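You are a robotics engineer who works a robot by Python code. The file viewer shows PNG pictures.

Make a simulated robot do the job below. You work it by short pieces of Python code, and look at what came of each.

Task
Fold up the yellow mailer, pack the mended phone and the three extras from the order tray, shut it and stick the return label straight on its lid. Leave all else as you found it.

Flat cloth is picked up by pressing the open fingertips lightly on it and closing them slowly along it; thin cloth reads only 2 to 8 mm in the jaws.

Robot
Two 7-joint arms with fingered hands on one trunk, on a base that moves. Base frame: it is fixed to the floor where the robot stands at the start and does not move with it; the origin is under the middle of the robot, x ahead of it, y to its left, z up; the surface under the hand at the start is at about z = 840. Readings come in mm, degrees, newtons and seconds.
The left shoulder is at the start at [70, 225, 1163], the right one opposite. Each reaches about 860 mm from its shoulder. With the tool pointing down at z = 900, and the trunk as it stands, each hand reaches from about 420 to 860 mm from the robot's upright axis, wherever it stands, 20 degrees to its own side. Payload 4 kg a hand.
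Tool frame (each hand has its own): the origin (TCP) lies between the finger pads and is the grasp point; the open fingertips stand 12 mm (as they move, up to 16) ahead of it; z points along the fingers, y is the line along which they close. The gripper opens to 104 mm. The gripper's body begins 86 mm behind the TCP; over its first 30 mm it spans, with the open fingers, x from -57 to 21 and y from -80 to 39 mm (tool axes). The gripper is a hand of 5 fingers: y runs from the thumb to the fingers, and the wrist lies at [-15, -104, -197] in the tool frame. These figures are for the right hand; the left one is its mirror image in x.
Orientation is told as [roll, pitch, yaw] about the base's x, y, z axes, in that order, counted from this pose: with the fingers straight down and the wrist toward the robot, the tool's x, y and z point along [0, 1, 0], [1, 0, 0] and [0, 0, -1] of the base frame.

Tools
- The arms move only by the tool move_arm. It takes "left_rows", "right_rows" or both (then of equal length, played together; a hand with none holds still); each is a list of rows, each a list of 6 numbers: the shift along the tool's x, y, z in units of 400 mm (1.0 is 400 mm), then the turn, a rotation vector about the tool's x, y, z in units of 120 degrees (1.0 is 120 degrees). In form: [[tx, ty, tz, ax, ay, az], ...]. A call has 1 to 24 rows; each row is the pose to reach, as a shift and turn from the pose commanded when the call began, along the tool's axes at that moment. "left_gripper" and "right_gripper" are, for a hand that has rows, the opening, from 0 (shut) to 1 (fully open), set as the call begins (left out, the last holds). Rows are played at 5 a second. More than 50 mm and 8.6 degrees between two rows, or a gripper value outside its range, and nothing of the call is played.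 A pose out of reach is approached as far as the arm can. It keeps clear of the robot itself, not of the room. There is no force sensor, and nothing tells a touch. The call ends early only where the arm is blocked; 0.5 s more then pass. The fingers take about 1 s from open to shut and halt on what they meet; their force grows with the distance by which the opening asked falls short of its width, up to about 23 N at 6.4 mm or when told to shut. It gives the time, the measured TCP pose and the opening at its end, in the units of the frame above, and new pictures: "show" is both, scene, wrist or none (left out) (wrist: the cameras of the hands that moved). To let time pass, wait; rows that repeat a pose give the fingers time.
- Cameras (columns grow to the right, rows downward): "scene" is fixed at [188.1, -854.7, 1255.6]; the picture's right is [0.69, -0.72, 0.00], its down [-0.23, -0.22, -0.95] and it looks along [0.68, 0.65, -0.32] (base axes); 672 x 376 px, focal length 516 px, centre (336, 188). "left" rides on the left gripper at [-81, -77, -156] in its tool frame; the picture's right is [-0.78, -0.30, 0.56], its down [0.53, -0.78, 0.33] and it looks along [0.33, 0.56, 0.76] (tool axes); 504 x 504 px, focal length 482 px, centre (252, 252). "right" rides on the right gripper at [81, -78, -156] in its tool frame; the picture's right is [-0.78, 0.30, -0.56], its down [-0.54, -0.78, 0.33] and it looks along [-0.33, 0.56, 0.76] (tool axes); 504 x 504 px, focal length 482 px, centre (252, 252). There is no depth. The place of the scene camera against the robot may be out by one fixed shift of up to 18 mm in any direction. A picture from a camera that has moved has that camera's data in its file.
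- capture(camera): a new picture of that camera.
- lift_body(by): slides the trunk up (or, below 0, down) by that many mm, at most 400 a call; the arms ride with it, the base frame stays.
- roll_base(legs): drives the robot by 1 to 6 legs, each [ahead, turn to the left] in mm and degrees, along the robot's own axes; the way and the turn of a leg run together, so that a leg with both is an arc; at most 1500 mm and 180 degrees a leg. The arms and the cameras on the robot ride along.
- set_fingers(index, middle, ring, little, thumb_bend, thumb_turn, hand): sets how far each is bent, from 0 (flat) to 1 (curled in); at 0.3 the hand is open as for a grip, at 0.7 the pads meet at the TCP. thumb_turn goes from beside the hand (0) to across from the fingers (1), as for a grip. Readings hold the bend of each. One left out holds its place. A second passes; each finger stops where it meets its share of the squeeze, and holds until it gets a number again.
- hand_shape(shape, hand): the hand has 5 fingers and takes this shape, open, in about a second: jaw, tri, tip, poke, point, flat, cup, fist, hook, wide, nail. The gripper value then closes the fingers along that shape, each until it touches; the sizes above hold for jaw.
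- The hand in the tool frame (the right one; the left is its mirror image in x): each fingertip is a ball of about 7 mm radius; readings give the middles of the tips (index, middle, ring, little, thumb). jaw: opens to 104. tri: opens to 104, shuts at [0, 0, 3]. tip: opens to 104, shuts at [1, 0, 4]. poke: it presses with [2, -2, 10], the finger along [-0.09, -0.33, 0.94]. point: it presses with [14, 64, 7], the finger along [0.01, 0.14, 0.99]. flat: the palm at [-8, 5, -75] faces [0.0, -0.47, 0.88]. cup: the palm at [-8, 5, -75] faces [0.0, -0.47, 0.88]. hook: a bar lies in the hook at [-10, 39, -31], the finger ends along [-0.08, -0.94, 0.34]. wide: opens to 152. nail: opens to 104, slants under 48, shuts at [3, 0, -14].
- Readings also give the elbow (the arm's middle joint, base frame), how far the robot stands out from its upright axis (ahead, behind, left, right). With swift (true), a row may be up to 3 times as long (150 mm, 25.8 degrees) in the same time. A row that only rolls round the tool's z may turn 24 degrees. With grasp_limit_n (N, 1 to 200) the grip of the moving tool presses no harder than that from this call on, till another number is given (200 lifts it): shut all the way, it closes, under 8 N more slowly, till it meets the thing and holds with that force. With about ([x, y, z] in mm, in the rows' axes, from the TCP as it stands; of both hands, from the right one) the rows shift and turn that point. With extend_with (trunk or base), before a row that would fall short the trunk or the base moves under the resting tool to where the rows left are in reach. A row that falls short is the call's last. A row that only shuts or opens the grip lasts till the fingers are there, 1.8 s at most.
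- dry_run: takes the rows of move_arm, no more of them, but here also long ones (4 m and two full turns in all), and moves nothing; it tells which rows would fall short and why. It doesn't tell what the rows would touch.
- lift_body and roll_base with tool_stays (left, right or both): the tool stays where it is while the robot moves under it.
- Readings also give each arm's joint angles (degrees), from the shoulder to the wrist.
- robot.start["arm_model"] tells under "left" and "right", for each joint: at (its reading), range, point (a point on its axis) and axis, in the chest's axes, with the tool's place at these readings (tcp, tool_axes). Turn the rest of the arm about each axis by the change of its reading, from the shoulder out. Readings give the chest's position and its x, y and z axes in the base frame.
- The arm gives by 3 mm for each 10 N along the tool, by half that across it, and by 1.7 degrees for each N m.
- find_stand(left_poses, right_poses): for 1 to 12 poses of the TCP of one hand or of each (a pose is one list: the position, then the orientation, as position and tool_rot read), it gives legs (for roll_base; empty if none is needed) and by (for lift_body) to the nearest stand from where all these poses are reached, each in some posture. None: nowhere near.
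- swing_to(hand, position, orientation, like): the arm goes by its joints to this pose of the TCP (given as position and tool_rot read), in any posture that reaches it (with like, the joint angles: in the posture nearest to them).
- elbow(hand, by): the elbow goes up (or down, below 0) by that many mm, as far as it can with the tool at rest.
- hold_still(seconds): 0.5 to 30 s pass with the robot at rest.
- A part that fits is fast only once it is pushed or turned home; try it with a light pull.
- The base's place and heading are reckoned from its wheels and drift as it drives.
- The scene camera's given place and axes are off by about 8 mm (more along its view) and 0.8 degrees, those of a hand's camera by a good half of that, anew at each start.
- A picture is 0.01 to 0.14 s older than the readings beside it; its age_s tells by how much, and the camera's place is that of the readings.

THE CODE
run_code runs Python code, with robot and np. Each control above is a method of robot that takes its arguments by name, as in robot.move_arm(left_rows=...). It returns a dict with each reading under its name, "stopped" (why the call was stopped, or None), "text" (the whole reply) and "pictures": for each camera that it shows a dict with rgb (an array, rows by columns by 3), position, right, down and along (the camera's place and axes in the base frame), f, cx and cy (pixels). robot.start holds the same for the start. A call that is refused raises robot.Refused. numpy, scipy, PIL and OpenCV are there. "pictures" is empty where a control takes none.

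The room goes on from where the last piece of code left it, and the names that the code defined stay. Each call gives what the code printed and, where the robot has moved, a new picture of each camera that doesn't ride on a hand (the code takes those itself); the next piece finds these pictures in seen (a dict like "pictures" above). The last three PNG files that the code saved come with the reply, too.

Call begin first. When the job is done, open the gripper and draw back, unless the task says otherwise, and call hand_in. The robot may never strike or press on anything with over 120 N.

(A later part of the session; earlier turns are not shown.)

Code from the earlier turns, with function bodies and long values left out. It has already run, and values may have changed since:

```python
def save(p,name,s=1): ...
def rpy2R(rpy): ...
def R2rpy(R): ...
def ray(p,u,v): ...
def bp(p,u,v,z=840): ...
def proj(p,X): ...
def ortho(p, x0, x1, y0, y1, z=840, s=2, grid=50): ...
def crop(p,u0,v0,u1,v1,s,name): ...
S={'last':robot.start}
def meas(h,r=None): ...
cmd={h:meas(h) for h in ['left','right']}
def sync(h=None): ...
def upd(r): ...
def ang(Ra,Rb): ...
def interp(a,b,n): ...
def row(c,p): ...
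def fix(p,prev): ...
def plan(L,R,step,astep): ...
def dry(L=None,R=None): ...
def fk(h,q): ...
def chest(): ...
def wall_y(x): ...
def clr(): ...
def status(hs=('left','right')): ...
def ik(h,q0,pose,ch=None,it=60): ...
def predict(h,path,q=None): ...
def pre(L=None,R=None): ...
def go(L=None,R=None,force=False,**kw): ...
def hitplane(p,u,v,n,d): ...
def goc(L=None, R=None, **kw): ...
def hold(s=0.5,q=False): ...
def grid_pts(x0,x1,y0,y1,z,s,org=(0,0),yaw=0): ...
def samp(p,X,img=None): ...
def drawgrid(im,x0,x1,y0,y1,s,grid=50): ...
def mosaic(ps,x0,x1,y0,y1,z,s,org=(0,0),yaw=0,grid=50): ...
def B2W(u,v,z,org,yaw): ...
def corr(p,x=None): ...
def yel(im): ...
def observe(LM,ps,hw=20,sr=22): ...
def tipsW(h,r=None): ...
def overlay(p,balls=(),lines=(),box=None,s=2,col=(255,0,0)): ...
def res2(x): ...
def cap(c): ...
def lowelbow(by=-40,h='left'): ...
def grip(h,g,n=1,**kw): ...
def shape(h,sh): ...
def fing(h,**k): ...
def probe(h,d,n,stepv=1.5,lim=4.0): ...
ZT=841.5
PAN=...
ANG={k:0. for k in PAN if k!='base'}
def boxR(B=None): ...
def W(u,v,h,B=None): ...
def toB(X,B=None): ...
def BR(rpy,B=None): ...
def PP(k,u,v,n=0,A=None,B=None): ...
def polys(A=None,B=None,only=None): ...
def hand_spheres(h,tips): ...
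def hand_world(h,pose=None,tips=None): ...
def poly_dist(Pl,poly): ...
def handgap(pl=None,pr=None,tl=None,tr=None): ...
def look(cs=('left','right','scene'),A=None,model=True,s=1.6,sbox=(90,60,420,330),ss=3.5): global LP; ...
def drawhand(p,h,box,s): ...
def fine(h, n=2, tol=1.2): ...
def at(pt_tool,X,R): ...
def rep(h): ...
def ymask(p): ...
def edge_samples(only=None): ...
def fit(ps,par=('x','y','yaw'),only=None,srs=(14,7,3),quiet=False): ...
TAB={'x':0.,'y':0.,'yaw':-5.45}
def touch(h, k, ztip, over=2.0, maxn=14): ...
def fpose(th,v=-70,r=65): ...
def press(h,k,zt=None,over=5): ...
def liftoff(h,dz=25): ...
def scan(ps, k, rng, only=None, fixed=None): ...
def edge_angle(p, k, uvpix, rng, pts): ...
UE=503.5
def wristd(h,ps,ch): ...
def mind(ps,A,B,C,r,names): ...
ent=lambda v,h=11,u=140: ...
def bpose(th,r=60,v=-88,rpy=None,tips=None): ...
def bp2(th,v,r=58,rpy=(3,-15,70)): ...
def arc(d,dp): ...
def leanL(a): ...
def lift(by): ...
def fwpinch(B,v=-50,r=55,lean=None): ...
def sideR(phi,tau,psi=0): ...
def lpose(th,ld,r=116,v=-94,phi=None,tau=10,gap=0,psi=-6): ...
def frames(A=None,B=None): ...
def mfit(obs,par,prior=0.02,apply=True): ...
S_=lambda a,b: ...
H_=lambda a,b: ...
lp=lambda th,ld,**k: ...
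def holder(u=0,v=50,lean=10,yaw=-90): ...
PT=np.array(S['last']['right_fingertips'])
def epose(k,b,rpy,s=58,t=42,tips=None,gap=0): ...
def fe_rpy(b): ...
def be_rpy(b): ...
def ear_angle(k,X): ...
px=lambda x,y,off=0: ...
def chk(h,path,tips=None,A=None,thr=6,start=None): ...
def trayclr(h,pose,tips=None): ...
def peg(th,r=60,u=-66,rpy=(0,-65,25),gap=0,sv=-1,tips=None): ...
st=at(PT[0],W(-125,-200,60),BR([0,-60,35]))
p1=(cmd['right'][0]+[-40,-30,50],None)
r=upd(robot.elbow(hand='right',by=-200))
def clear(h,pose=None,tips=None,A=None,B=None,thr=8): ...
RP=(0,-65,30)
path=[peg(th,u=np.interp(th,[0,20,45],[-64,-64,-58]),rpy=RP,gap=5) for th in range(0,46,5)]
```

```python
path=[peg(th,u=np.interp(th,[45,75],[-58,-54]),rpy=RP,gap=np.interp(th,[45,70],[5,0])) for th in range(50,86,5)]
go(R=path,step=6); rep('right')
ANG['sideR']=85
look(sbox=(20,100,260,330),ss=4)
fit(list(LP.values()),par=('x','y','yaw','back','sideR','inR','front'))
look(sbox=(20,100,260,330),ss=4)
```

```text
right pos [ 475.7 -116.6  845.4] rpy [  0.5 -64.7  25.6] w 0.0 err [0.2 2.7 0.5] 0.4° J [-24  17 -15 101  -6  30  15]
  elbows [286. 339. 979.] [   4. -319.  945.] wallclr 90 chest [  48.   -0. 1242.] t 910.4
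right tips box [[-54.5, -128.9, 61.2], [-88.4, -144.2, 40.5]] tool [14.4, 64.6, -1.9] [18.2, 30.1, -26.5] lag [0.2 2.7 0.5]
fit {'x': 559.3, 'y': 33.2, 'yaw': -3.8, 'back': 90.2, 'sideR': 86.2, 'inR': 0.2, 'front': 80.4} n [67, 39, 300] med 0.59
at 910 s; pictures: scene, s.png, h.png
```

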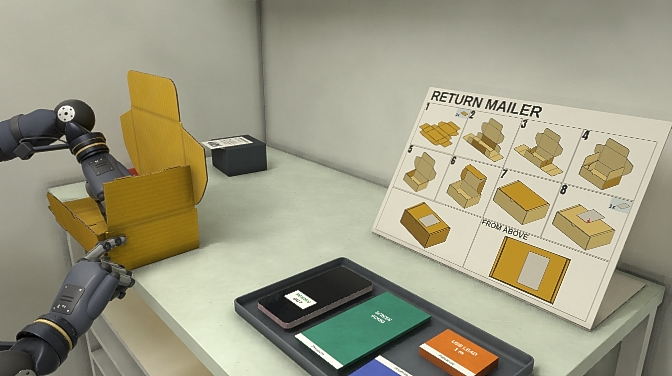

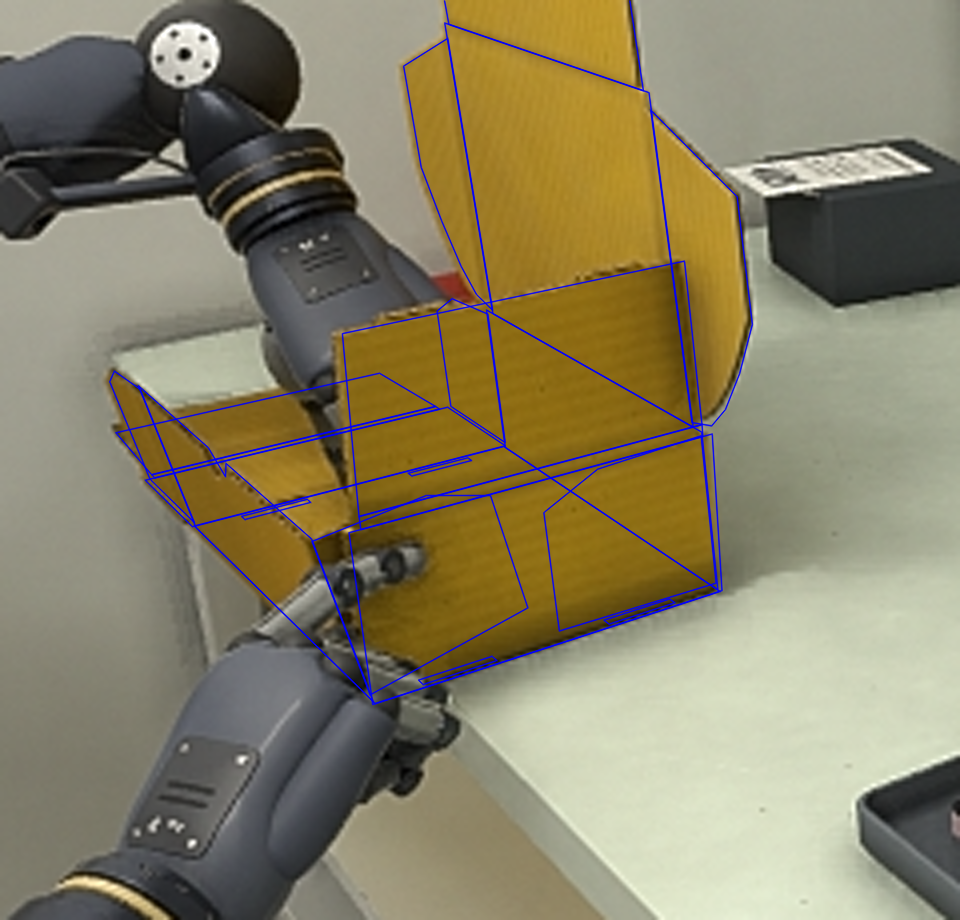

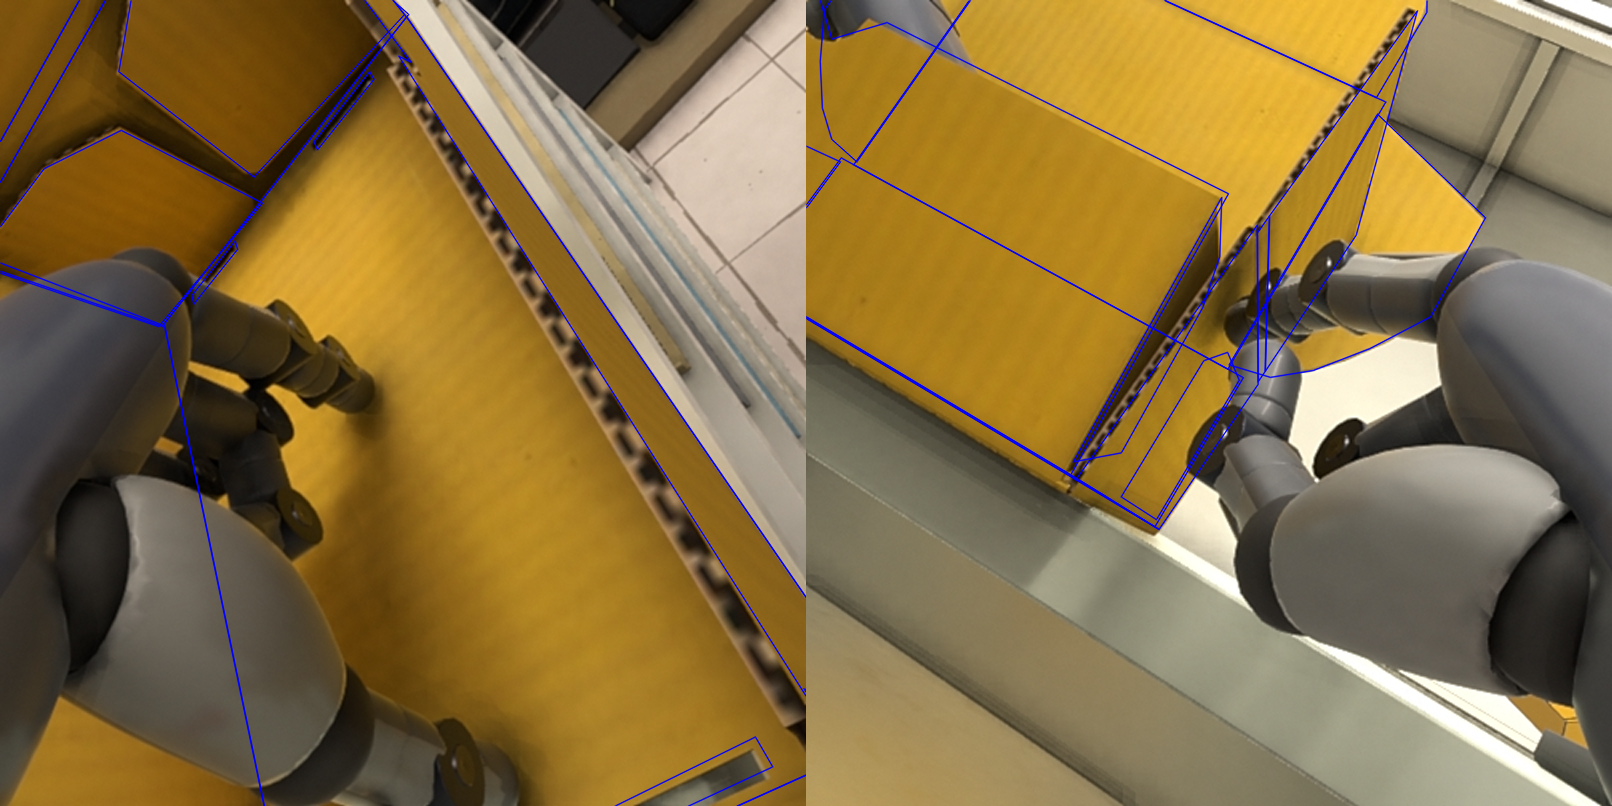

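```python
go(R=peg(88,u=-56,rpy=RP),step=4); rep('right')
hold(25,True)
go(R=[peg(th,u=-58,rpy=RP) for th in (80,70,60,52)],step=10)
go(R=(cmd['right'][0]-boxR()[:,0]*45+[0,0,15],None))
ANG['sideR']=66
look(sbox=(20,100,260,330),ss=4)
fit(list(LP.values()),par=('x','y','yaw','back','sideR','inR','front'))
look(sbox=(20,100,260,330),ss=4)
```

```text
right pos [ 477.3 -114.8  847.2] rpy [  0.4 -64.8  25.8] w 0.0 err [-0.3  0.7  1.7] 0.3° J [-24  17 -16 101  -6  29  15]
  elbows [289. 336. 979.] [   8. -319.  942.] wallclr 92 chest [  48.   -0. 1242.] t 911.3
right tips box [[-55.3, -128.2, 60.9], [-90.7, -143.1, 42.3]] tool [13.5, 63.2, 0.0] [18.2, 30.1, -26.5] lag [-0.3  0.7  1.7]
right pos [ 473.  -147.2  829.8] rpy [  0.1 -64.8  26.1] w 96.0 err [-0.4  1.   2.2] 0.2° J [-24  20 -14  97  -5  34  17]
  elbows [284. 339. 980.] [  10. -334.  948.] wallclr 90 chest [  48.   -0. 1242.] t 937.9
right pos [ 427.7 -144.3  843.6] rpy [  0.1 -64.8  26.1] w 96.0 err [-0.8  0.9  1. ] 0.2° J [-33  20 -12 104  -5  35  15]
  elbows [288. 338. 978.] [ -35. -336.  969.] wallclr 90 chest [  48.   -0. 1242.] t 938.8
fit {'x': 557.9, 'y': 32.1, 'yaw': -3.9, 'back': 90.1, 'sideR': 67.1, 'inR': 0.4, 'front': 80.7} n [74, 48, 320] med 0.48
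at 939 s; pictures: scene, s.png, h.png
```

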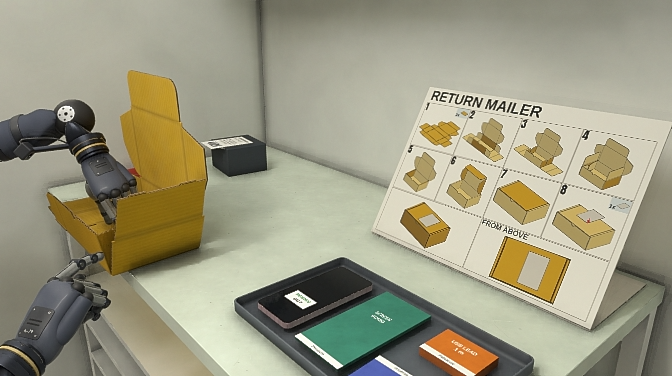

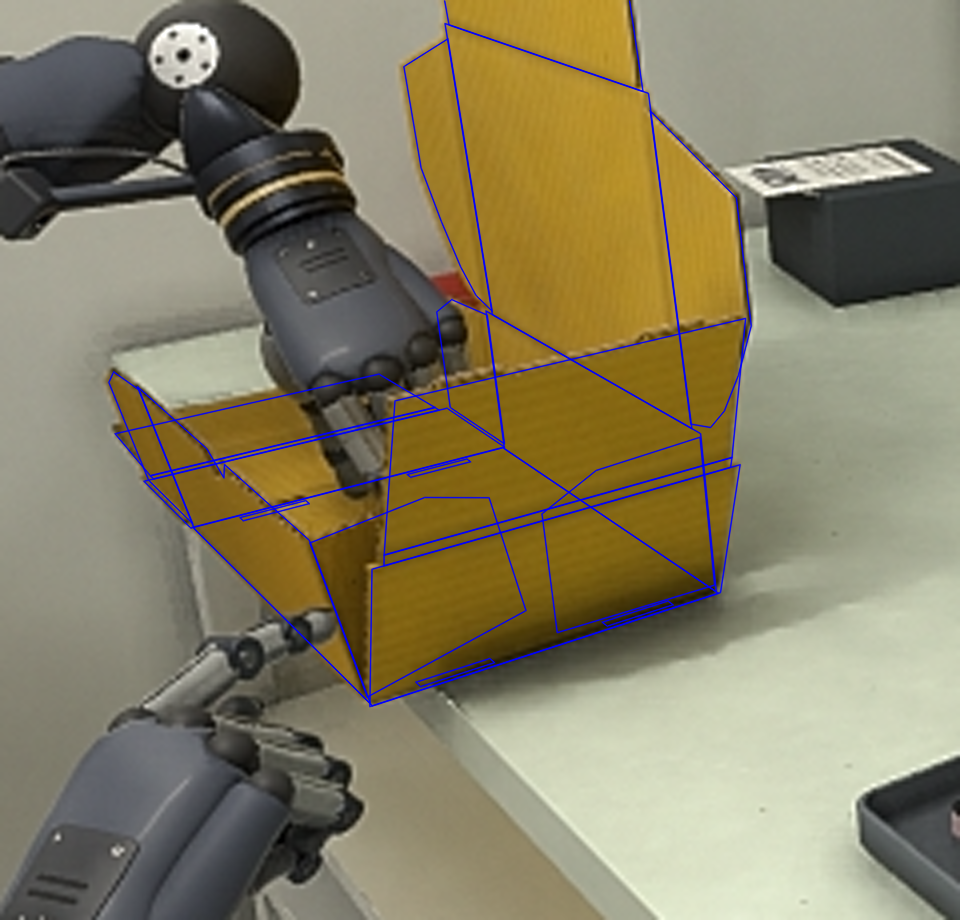

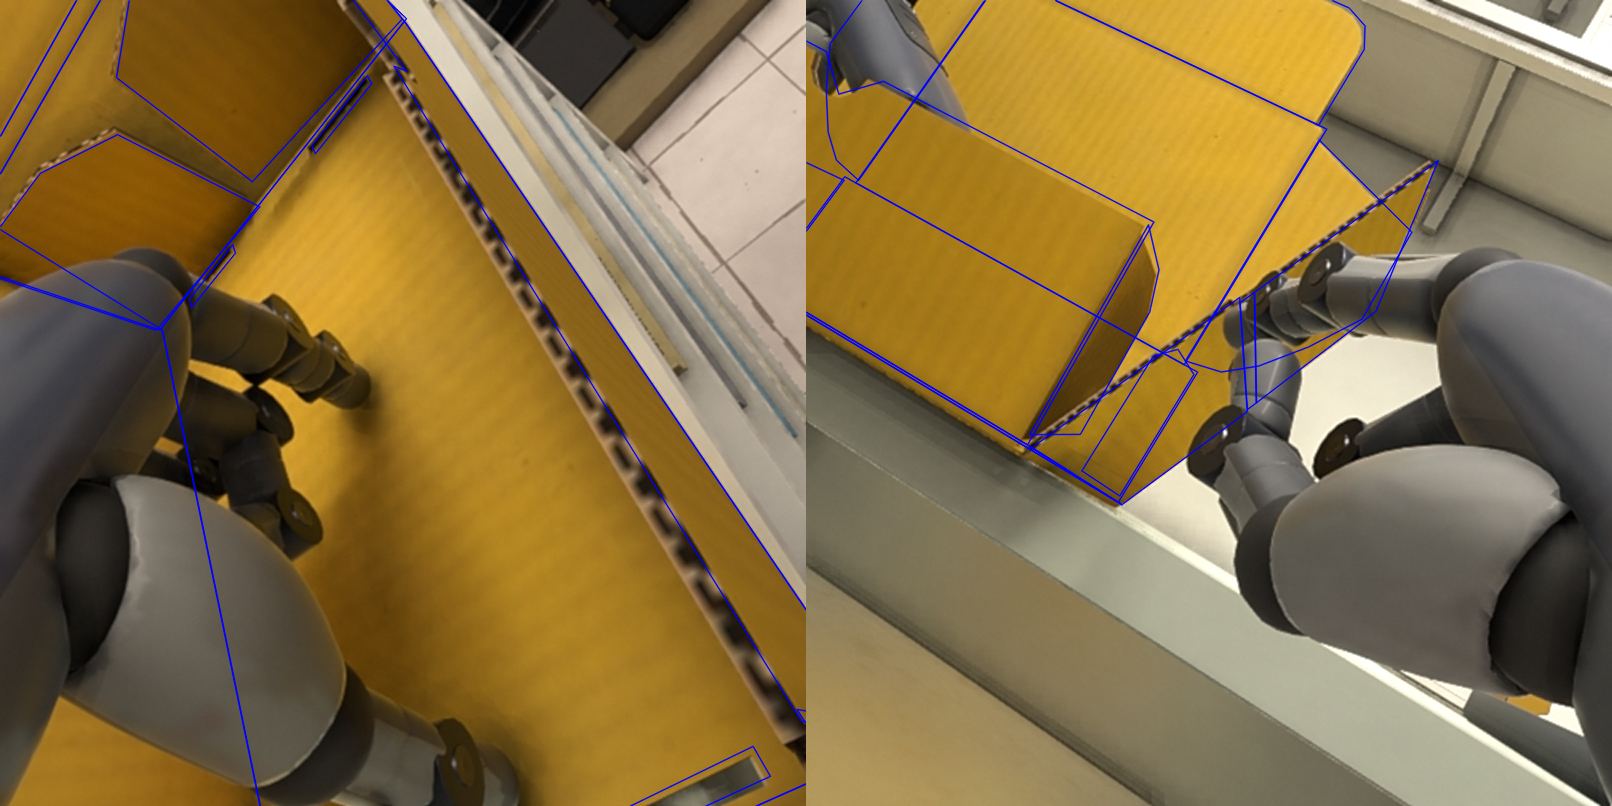

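```python
def JT(w,h='right'):
    f=w/104.; O=np.array([[6,59,3],[-11,59,4],[-28,60,0],[-43,57,-19],[0,-60,2.]]); C=np.array([[6,7,4],[-11,7,4],[-27,8,0],[-42,10,-12],[0,-8,3.]])
    T=C+(O-C)*f
    if h=='left': T[:,0]*=-1
    return T
def rollA(g,side=90,s='R'): return {'side'+s:side,'sp'+s:g/2,'in'+s:g/2}
def rollpose(g,side=90,r=52,u=-1,s='R',gapT=0,gap=0):
    # fingers on the inner panel, thumb at/outside the outer wall
    sv=-1 if s=='R' else 1; h='right' if s=='R' else 'left'
    F=toB(PP('in'+s,u,sv*(200.7+r),-9-gap,rollA(g,side,s)))
    tau=np.interp(g,[0,60,90,120,150,170,180],[48,45,38,22,8,0,0])
    if g>=85: D=(126.5+gapT-abs(F[1]))/np.cos(np.radians(tau))
    else: D=rollpose(85,90,r,u,s,gapT)[1]+15
    w=max(D-15,0); R=BR([0,-tau,-sv*90])
    return at(JT(w,h)[1],W(*F),R),w,tau
LT=S['last']['left_fingertips']
for g,sd in [(0,60),(0,75),(0,90),(20,90),(40,90),(60,90),(85,90),(100,90),(120,90),(135,90),(150,90),(165,90),(175,90),(180,90)]:
    ps,w,tau=rollpose(g,sd); A=rollA(g,sd); T=JT(w)
    q,e=ik('right',np.array([70,48,-120,80,20,40,45.]),ps)[:2]
    print(g,sd,'w %.0f tau %.0f'%(w,tau),toB(ps[0]).round(),'thumb',toB(ps[0]+ps[1]@T[4]).round(),clear('right',ps,T,A,thr=5),[handgap(holder(v=v),ps,LT,T)[0] for v in (50,70,90)],[clear('left',holder(v=v),LT,A,thr=30).get('inR') for v in (50,70)],q.round(),round(e))
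for v in (70,80,90): pre(L=holder(v=v)); print(clear('left',holder(v=v),LT,thr=10))
```

```text
0 60 w 67 tau 48 [ -12. -223.   85.] thumb [ -12. -249.   52.] {'inR': ('m2', -7.0)} [180, 199, 218] [None, None] [  77.   55. -119.   79.   16.   65.   47.] 0
0 75 w 67 tau 48 [ -12. -191.  101.] thumb [ -12. -218.   68.] {'inR': ('m2', -2.0)} [156, 174, 193] [None, None] [  79.   54. -119.   83.   17.   60.   48.] 0
0 90 w 67 tau 48 [ -12. -157.  108.] thumb [ -12. -183.   75.] {'inR': ('m3', 1.0)} [129, 146, 164] [None, None] [  79.   52. -118.   86.   18.   54.   48.] 0
20 90 w 67 tau 47 [ -12. -138.  108.] thumb [ -12. -165.   76.] {'inR': ('m3', 1.0)} [114, 130, 147] [None, None] [  80.   50. -118.   88.   18.   51.   48.] 0
40 90 w 67 tau 46 [ -12. -120.  102.] thumb [ -12. -147.   70.] {'inR': ('m3', 1.0)} [95, 111, 128] [None, None] [  79.   48. -117.   88.   18.   48.   48.] 0
60 90 w 67 tau 45 [ -12. -106.   90.] thumb [ -12. -134.   59.] {'inR': ('m3', 1.0)} [76, 92, 109] [None, None] [  78.   46. -117.   87.   19.   46.   47.] 0
85 90 w 67 tau 39 [-12. -97.  73.] thumb [ -12. -128.   44.] {'sideR': ('t3', 2.0), 'inR': ('m3', 1.0)} [55, 71, 89] [None, None] [  80.   44. -120.   88.   17.   40.   49.] 0
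100 90 w 64 tau 33 [-12. -95.  63.] thumb [ -12. -127.   40.] {'sideR': ('t3', 1.9), 'inR': ('m3', 1.0)} [45, 63, 82] [('i1', 25.0), None] [  84.   42. -124.   90.   14.   35.   53.] 0
120 90 w 53 tau 22 [-12. -96.  53.] thumb [ -12. -127.   38.] {'sideR': ('t3', 1.6), 'inR': ('m3', 1.0)} [40, 58, 76] [('i2', 29.9), None] [  93.   37. -132.   93.   11.   27.   61.] 0
135 90 w 44 tau 15 [-12. -98.  46.] thumb [ -12. -127.   35.] {'sideR': ('t3', 1.4), 'inR': ('m3', 1.0)} [37, 57, 76] [None, None] [  98.   33. -138.   94.    9.   23.   66.] 0
150 90 w 34 tau 8 [ -12. -102.   39.] thumb [ -12. -127.   33.] {'sideR': ('t3', 1.2), 'inR': ('m3', 1.0)} [41, 60, 79] [None, None] [ 102.   27. -144.   94.    9.   20.   71.] 0
165 90 w 22 tau 2 [ -12. -108.   34.] thumb [ -12. -127.   30.] {'sideR': ('t3', 1.0), 'inR': ('m3', 1.0)} [43, 62, 81] [None, None] [ 105.   23. -147.   95.    3.   19.   80.] 0
175 90 w 13 tau 0 [ -12. -112.   31.] thumb [ -12. -126.   28.] {'feR': ('i3', 0.8), 'sideR': ('t3', 1.0), 'inR': ('m3', 1.0)} [46, 66, 86] [None, None] [ 105.   22. -147.   95.   -3.   18.   86.] 0
180 90 w 9 tau 0 [ -12. -114.   30.] thumb [ -12. -126.   27.] {'feR': ('i3', -3.7), 'beR': ('m3', 2.1), 'sideR': ('t3', 1.0), 'inR': ('m3', 1.0)} [50, 70, 90] [None, None] [ 105.   23. -147.   95.   -3.   18.   86.] 0
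pred left J [ 29.  24. -31.  92.  64. -80. -65.] maxerr 0.0 elbow [283. 351. 984.] minwallclr 78
{'base': ('i3', -1.0), 'sideL': ('t3', -1.2), 'table': ('t3', 1.8)}
pred left J [ 29.  25. -30.  92.  65. -80. -66.] maxerr 0.0 elbow [280. 357. 985.] minwallclr 72
{'base': ('i3', -1.0), 'sideL': ('t3', -1.2), 'table': ('t3', 1.8)}
pred left J [ 29.  26. -30.  92.  66. -81. -67.] maxerr 0.0 elbow [278. 362. 987.] minwallclr 67
{'base': ('i3', -1.0), 'sideL': ('t3', -1.2), 'table': ('t3', 1.8)}
at 939 s; pictures: none, as the robot has not moved
```

```python
seq=[(0,60),(0,90),(40,90),(85,90),(120,90),(150,90),(175,90)]
for q0 in ([35,35,-28,125,25,-95,40.],[-20,40,-15,95,20,35,40.],[10,50,-40,100,60,-50,20.],[40,60,-80,100,60,40,20.]):
    q=np.array(q0); print('seed',q0)
    for g,sd in seq:
        ps,w,tau=rollpose(g,sd); q,e,el,wr=ik('right',q,ps); print('  ',g,sd,q.round(),round(e),el.round(),wr.round())
print(S['last']['right_joint angles'])
```

```text
seed [35, 35, -28, 125, 25, -95, 40.0]
   0 60 [ 19.  38. -17.  79. 125. -81. -89.] 0 [ 221. -424.  999.] [ 531. -407.  983.]
   0 90 [ 21.  34. -20.  86. 121. -72. -82.] 0 [ 232. -406.  990.] [ 535. -340. 1006.]
   40 90 [ 22.  32. -24.  88. 117. -68. -80.] 0 [ 242. -393.  985.] [ 538. -302. 1007.]
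   85 90 [ 25.  31. -30.  88. 109. -65. -76.] 0 [ 252. -385.  986.] [ 540. -270. 1003.]
   120 90 [ 32.  33. -40.  93.  94. -63. -61.] 0 [ 280. -397. 1010.] [ 543. -234. 1041.]
   150 90 [ 39.  33. -48.  94.  82. -67. -49.] 0 [ 304. -394. 1028.] [ 545. -201. 1063.]
   175 90 [ 42.  33. -52.  95.  76. -71. -43.] 0 [ 317. -391. 1037.] [ 546. -184. 1072.]
seed [-20, 40, -15, 95, 20, 35, 40.0]
   0 60 [ 35.  54. -54.  79. -26.  67.  74.] 0 [ 245. -483. 1079.] [ 531. -407.  983.]
   0 90 [ 38.  51. -56.  86. -29.  57.  80.] 0 [ 262. -471. 1074.] [ 535. -340. 1006.]
   40 90 [ 40.  47. -59.  88. -33.  52.  83.] 0 [ 276. -458. 1068.] [ 538. -302. 1007.]
   85 90 [ 44.  45. -65.  88. -40.  46.  89.] 0 [ 293. -446. 1070.] [ 540. -270. 1003.]
   120 90 [ 58.  45. -80.  93. -58.  40. 110.] 0 [ 327. -446. 1113.] [ 543. -234. 1041.]
   150 90 [ 69.  42. -92.  94. -72.  40. 129.] 0 [ 357. -433. 1148.] [ 545. -201. 1063.]
   175 90 [ 74.  40. -97.  95. -79.  43. 137.] 0 [ 370. -423. 1164.] [ 546. -184. 1072.]
seed [10, 50, -40, 100, 60, -50, 20.0]
   0 60 [ 20.  40. -20.  79. 128. -79. -91.] 0 [ 222. -432. 1006.] [ 531. -407.  983.]
   0 90 [ 22.  36. -23.  86. 124. -70. -84.] 0 [ 234. -415.  997.] [ 535. -340. 1006.]
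   40 90 [ 23.  34. -27.  88. 119. -66. -81.] 0 [ 244. -402.  993.] [ 538. -302. 1007.]
   85 90 [ 26.  32. -33.  88. 112. -62. -77.] 0 [ 256. -394.  993.] [ 540. -270. 1003.]
   120 90 [ 34.  35. -43.  93.  96. -61. -61.] 0 [ 284. -404. 1019.] [ 543. -234. 1041.]
   150 90 [ 41.  35. -51.  94.  84. -65. -48.] 0 [ 309. -401. 1038.] [ 545. -201. 1063.]
   175 90 [ 44.  34. -55.  95.  78. -69. -43.] 0 [ 321. -397. 1047.] [ 546. -184. 1072.]
seed [40, 60, -80, 100, 60, 40, 20.0]
   0 60 [  66.   58. -103.   79.    5.   64.   54.] 0 [ 291. -494. 1160.] [ 531. -407.  983.]
   0 90 [  69.   54. -102.   86.    6.   53.   56.] 0 [ 308. -483. 1162.] [ 535. -340. 1006.]
   40 90 [  69.   51. -102.   88.    5.   47.   57.] 0 [ 324. -469. 1159.] [ 538. -302. 1007.]
   85 90 [  71.   46. -106.   88.    1.   39.   60.] 0 [ 343. -452. 1159.] [ 540. -270. 1003.]
   120 90 [  86.   41. -121.   93.   -9.   27.   76.] 0 [ 375. -430. 1214.] [ 543. -234. 1041.]
   150 90 [  98.   31. -136.   94.  -13.   21.   89.] 0 [ 404. -387. 1269.] [ 545. -201. 1063.]
   175 90 [ 104.   25. -144.   95.  -14.   19.   95.] 0 [ 417. -353. 1298.] [ 546. -184. 1072.]
[-32.7, 20.1, -12.2, 104.2, -5.0, 34.9, 14.7]
at 939 s; pictures: none, as the robot has not moved
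```

```python
def swing(h,pose,like):
    r=upd(robot.swing_to(hand=h,position=[float(x) for x in pose[0]],orientation=[float(x) for x in R2rpy(pose[1])],like=[float(x) for x in like])); sync(h); print('stopped',r.get('stopped')); status([h])
sync('right')
go(R=[(cmd['right'][0]+[-10,-60,60],None),(np.array([450,-400,1040.]),rpy2R([0,-50,35]))])
shape('right','jaw')
ps,w,tau=rollpose(0,55)
stg=(np.array([520,-380,1050.]),ps[1])
q=ik('right',np.array([19,38,-17,79,125,-81,-89.]),stg); print(q)
swing('right',stg,q[0])
grip('right',w/104,n=3); status(); print(S['last']['right_fingertips'],JT(w))
```

```text
right pos [ 452.9 -402.7 1042.7] rpy [  0.2 -49.7  35.3] w 96.0 err [ 2.9 -2.7  2.7] 0.6° J [-68  61  50 113  -5  37  71]
  elbows [288. 340. 979.] [ -16. -517. 1173.] wallclr 88 chest [  48.   -0. 1240.] t 941.3
(array([  29.23997778,   54.32468816,   -8.16233867,   63.73430535,
        137.38942835, -103.47946497,  -84.16615789]), np.float64(0.00826338194796944), array([ 228.79822242, -492.14600404, 1080.15214625]), array([ 520.17901018, -597.06473848, 1104.3747244 ]))
stopped None
right pos [ 521.1 -380.7 1049.6] rpy [ -0.2 -48.   86.3] w 95.9 err [0. 0. 0.] 0.0° J [  29   54   -8   64  137 -104  -84]
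  elbows [290. 338. 979.] [ 232. -489. 1083.] wallclr 90 chest [ 4.900e+01 -1.000e+00  1.243e+03] t 946.9
left pos [555.2  76.  852.7] rpy [  9.9   0.1 -95.8] w 92.1 err [-2.3 -1.7  4.7] 0.1° J [ 29  22 -33  93  63 -80 -64]
right pos [ 520.9 -380.7 1049.8] rpy [ -0.1 -48.   86.2] w 67.4 err [-0.2  0.   0.2] 0.1° J [  29   54   -8   64  137 -104  -84]
  elbows [288. 338. 982.] [ 230. -494. 1081.] wallclr 91 chest [ 4.900e+01 -1.000e+00  1.243e+03] t 948.1
[[6.3, 41.1, 4.5], [-11.2, 40.7, 3.8], [-27.3, 41.2, -0.3], [-42.9, 42.8, -12.5], [-0.4, -41.7, 3.5]] [[  6.          40.68895495   3.35213548]
 [-11.          40.68895495   4.        ]
 [-27.64786452  41.68895495   0.        ]
 [-42.64786452  40.44963236 -16.53505163]
 [  0.         -41.68895495   2.35213548]]
at 948 s; pictures: scene
```

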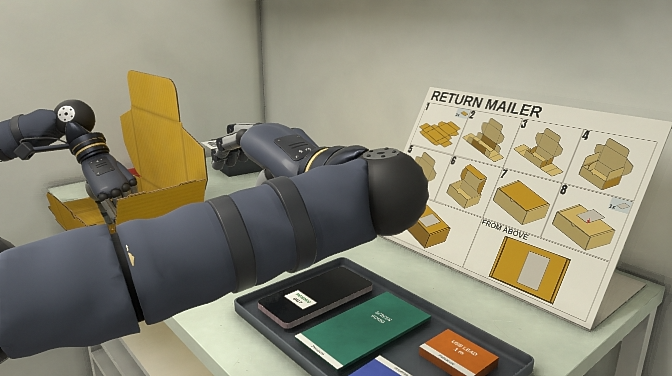

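```python
go(L=(cmd['left'][0]-[0,0,2],None),force=True,quiet=True)
p0=rollpose(0,58,gap=12)[0]
path=[(p0[0]+[0,-40,30],p0[1]),p0]
print(chk('right',path,JT(w),thr=10))
go(R=path); fine('right')
path=[rollpose(0,s)[0] for s in (62,70,78,86)]+[rollpose(g,90)[0] for g in (0,10,20,30,40,50,60)]
go(R=path,step=7); rep('right')
ANG.update(rollA(60))
look(sbox=(20,100,260,330),ss=4)
```

```text
{'hand': (186, 'i1', 'i3')}
right pos [ 524.4 -204.8  918.3] rpy [ -0.2 -47.9  86.2] w 67.4 err [-5.4 -1.1 -1.2] 0.2° J [ 18  38 -15  77 126 -83 -91]
  elbows [288. 338. 982.] [ 216. -426.  999.] wallclr 91 chest [  48.   -0. 1242.] t 950.6
right pos [542.8 -70.8 936.3] rpy [  0.2 -45.2  86.4] w 67.2 err [4.  1.7 2.5] 0.5° J [ 24  30 -26  87 115 -67 -80]
  elbows [288. 338. 982.] [ 248. -380.  983.] wallclr 91 chest [  48.   -0. 1242.] t 958.0
right tips box [[-14.1, -72.4, 118.8], [-7.6, -130.6, 60.7]] tool [5.8, 40.5, 3.9] [-0.4, -41.7, 3.5] lag [4.  1.7 2.5]
at 958 s; pictures: scene, s.png, h.png
```

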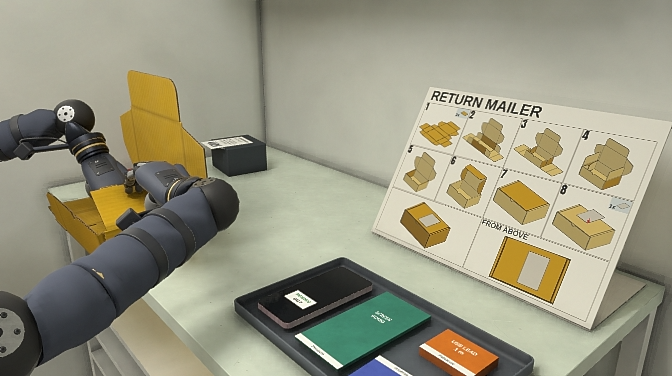

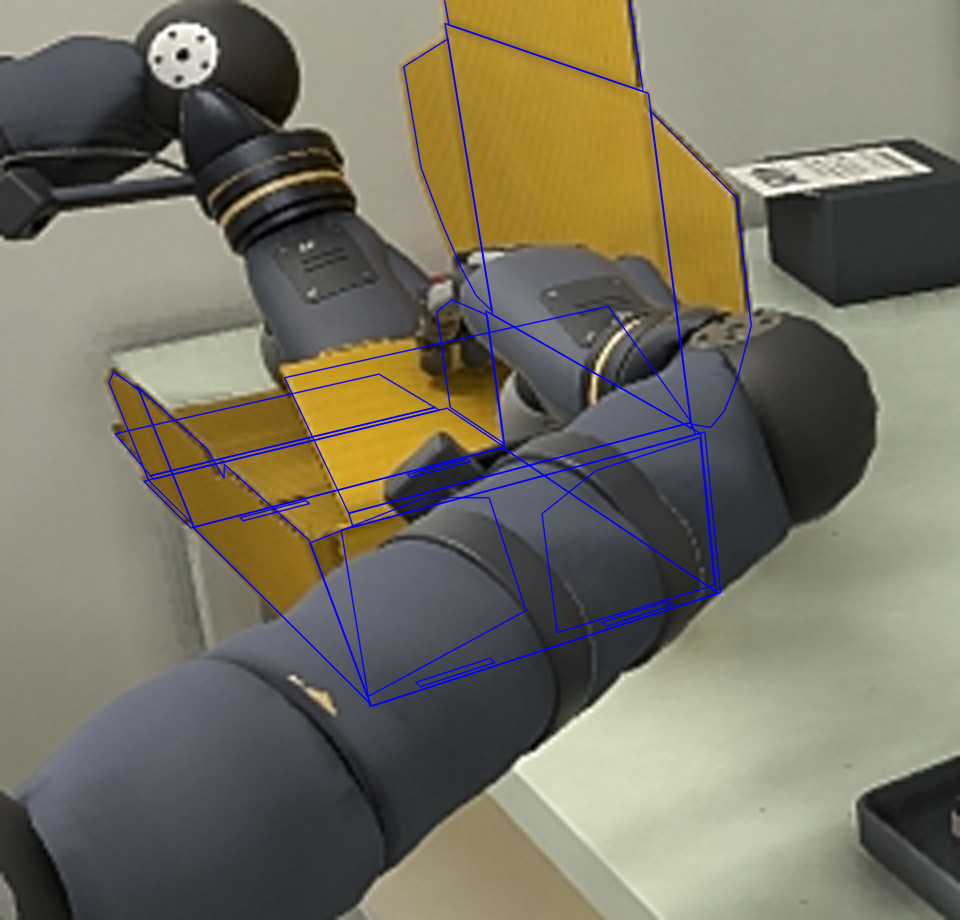

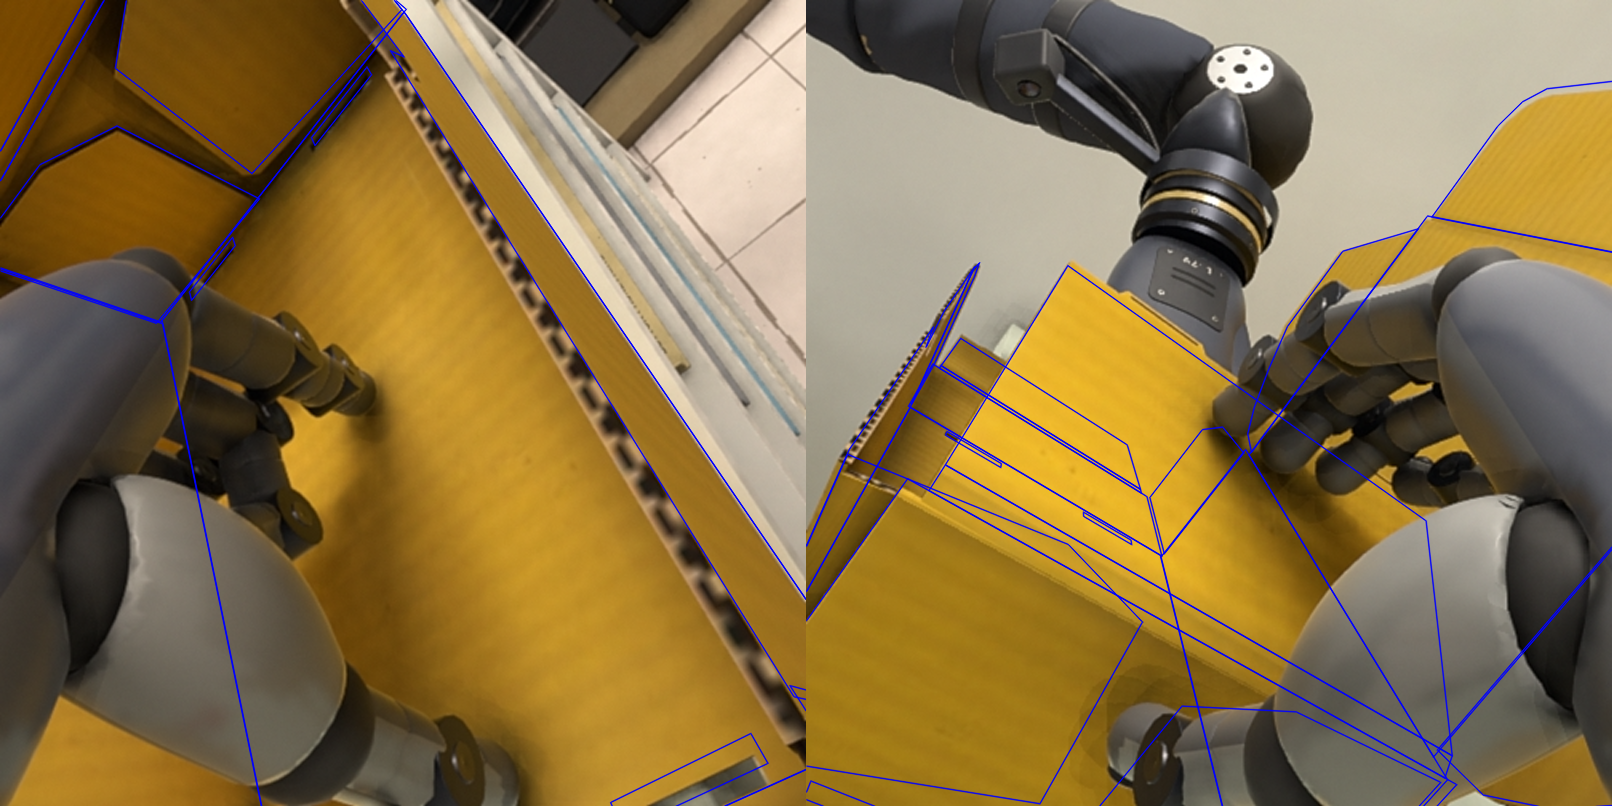

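```python
def tb(h): 
    T=tipsW(h); return [toB(T[i]).round(1).tolist() for i in (0,1,2,4)]
go(R=[rollpose(g,90,gapT=1.5)[0] for g in (68,76,85,93,100)],step=6,quiet=True); print(100,tb('right'))
for g in (110,120):
    ps,w,tau=rollpose(g,gapT=1.5); go(R=ps,gr=w/104,step=5,astep=3,quiet=True); print(g,round(w),S['last']['right_opening'] if 'right_opening' in S['last'] else '',tb('right'),'want',toB(ps[0]+ps[1]@JT(w)[1]).round(1),toB(ps[0]+ps[1]@JT(w)[4]).round(1))
status()
ANG.update(rollA(120))
look(sbox=(20,100,260,330),ss=4)
```

```text
100 [[-15.7, -57.3, 85.6], [1.5, -57.0, 86.5], [17.4, -58.9, 89.5], [-9.3, -126.5, 41.3]]
110 61  [[-15.5, -59.4, 74.4], [2.4, -58.0, 74.1], [17.8, -64.3, 76.0], [-8.7, -124.5, 42.1]] want [ -1.  -60.9  71.4] [ -12.  -128.7   38.2]
120 55  [[-15.3, -63.5, 63.7], [1.9, -61.4, 64.2], [17.6, -66.6, 66.6], [-10.3, -123.0, 40.0]] want [ -1.  -63.   62.1] [ -12.  -128.6   37.3]
left pos [555.   75.  852.7] rpy [ 10.1   0.5 -95.8] w 94.2 err [-2.5 -2.7  6.7] 0.5° J [ 30  22 -33  93  62 -80 -64]
right pos [542.  -62.6 898.1] rpy [  0.  -22.   86.1] w 51.0 err [2.6 0.8 1.7] 0.0° J [ 32  32 -39  92  93 -64 -61]
  elbows [291. 340. 980.] [ 284. -388. 1009.] wallclr 88 chest [ 4.800e+01 -1.000e+00  1.242e+03] t 962.0
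at 962 s; pictures: scene, s.png, h.png
```

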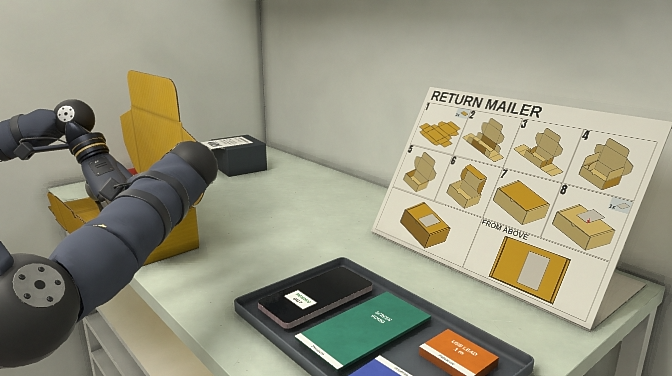

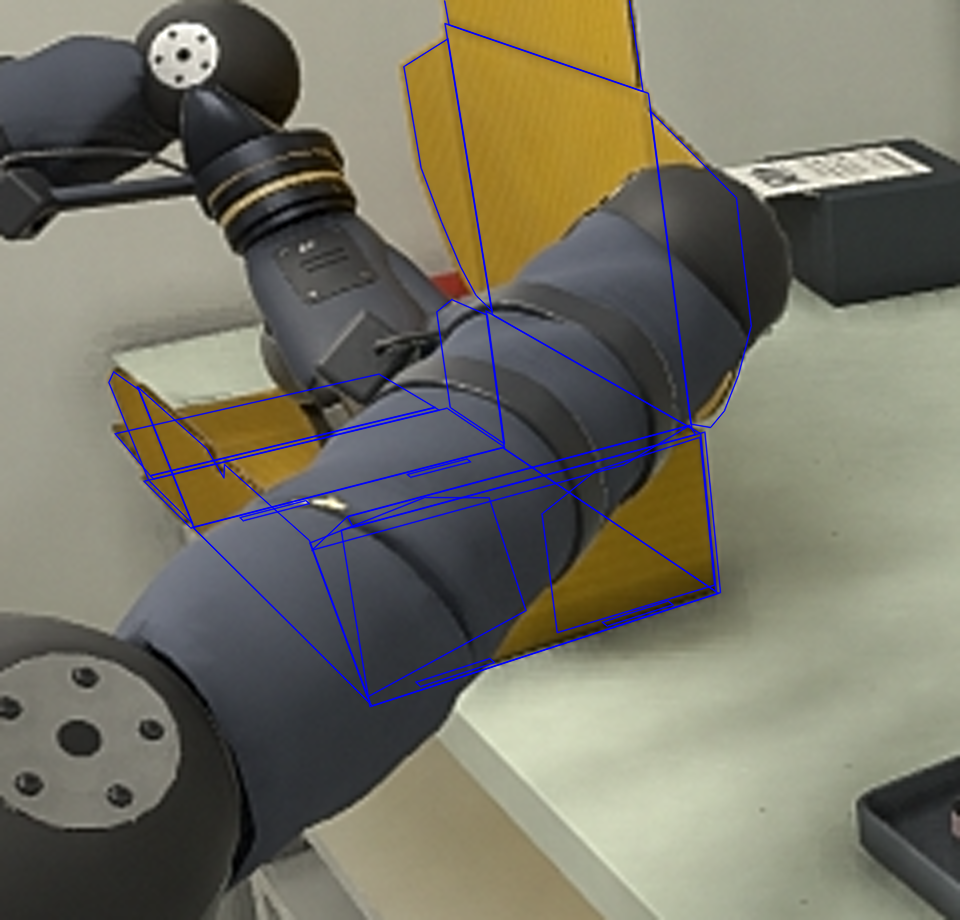

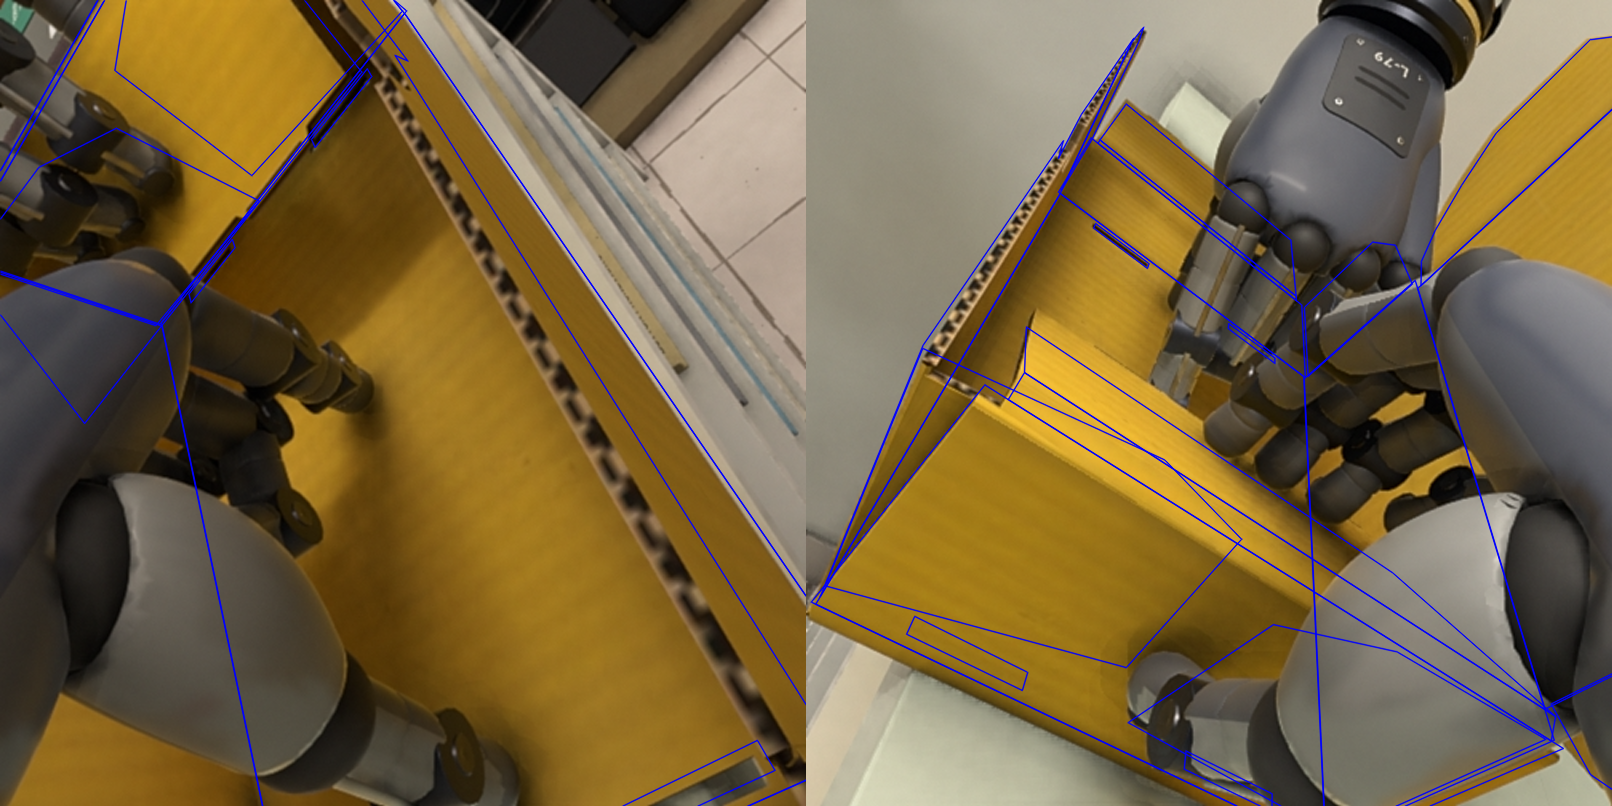

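```python
for g in (130,140,150,158):
    ps,w,tau=rollpose(g,gapT=2); go(R=ps,gr=w/104,step=5,astep=3,quiet=True); print(g,round(w),S['last']['right_opening'],tb('right'),'want',toB(ps[0]+ps[1]@JT(w)[1]).round(1),toB(ps[0]+ps[1]@JT(w)[4]).round(1))
status()
ANG.update(rollA(158))
look(sbox=(20,100,260,330),ss=4,model=False)
```

```text
Traceback (most recent call last):
  File "code105", line 3, in <module>
    ps,w,tau=rollpose(g,gapT=2); go(R=ps,gr=w/104,step=5,astep=3,quiet=True); print(g,round(w),S['last']['right_opening'],tb('right'),'want',toB(ps[0]+ps[1]@JT(w)[1]).round(1),toB(ps[0]+ps[1]@JT(w)[4]).round(1))
                                                                                               ~~~~~~~~~^^^^^^^^^^^^^^^^^
KeyError: 'right_opening'
at 963 s; pictures: scene
```

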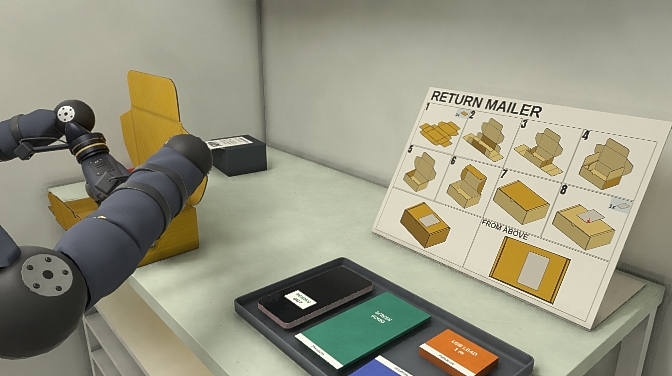

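```python
print([k for k in S['last'] if k.startswith('right')]); print(tb('right'))
for g in (140,150,158):
    ps,w,tau=rollpose(g,gapT=2); go(R=ps,gr=w/104,step=5,astep=3,quiet=True); print(g,round(w),tb('right'),'want',toB(ps[0]+ps[1]@JT(w)[1]).round(1),toB(ps[0]+ps[1]@JT(w)[4]).round(1))
status()
ANG.update(rollA(158))
look(sbox=(20,100,260,330),ss=4,model=False)
```

```text
['right_position', 'right_tool_rot', 'right_gripper_width', 'right_shape', 'right_bend', 'right_fingertips', 'right_joint angles', 'right_elbow', "right joints allow a turn about the tool's z of"]
[[-15.9, -65.5, 55.2], [2.0, -66.0, 56.1], [18.7, -68.4, 58.7], [-8.3, -125.4, 37.6]]
140 43 [[-14.1, -71.9, 46.6], [2.5, -71.6, 46.8], [18.9, -72.6, 50.4], [-8.6, -124.6, 36.5]] want [ -1.  -71.8  45.4] [ -12.  -128.8   34. ]
150 36 [[-13.0, -79.8, 40.9], [4.7, -78.4, 40.4], [20.2, -77.0, 44.7], [-7.1, -123.3, 37.7]] want [ -1.  -78.2  38.4] [ -12.  -128.7   32.7]
158 30 [[-15.0, -81.7, 39.2], [2.3, -80.8, 38.4], [17.9, -81.0, 41.3], [-9.4, -122.1, 36.6]] want [ -1.  -84.1  33.7] [ -12.  -128.6   31.3]
left pos [554.1  75.5 853.3] rpy [ 10.1   0.1 -95.8] w 89.5 err [-3.4 -2.2  7.3] 0.1° J [ 29  22 -33  93  63 -80 -64]
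right pos [542.4 -70.6 883.6] rpy [ 0.2 -4.9 85.8] w 29.9 err [3.7 2.4 4.2] 0.3° J [ 39  32 -47  94  78 -70 -46]
  elbows [285. 339. 979.] [ 312. -388. 1026.] wallclr 90 chest [ 4.800e+01 -1.000e+00  1.242e+03] t 965.8
at 966 s; pictures: scene, s.png, h.png
```

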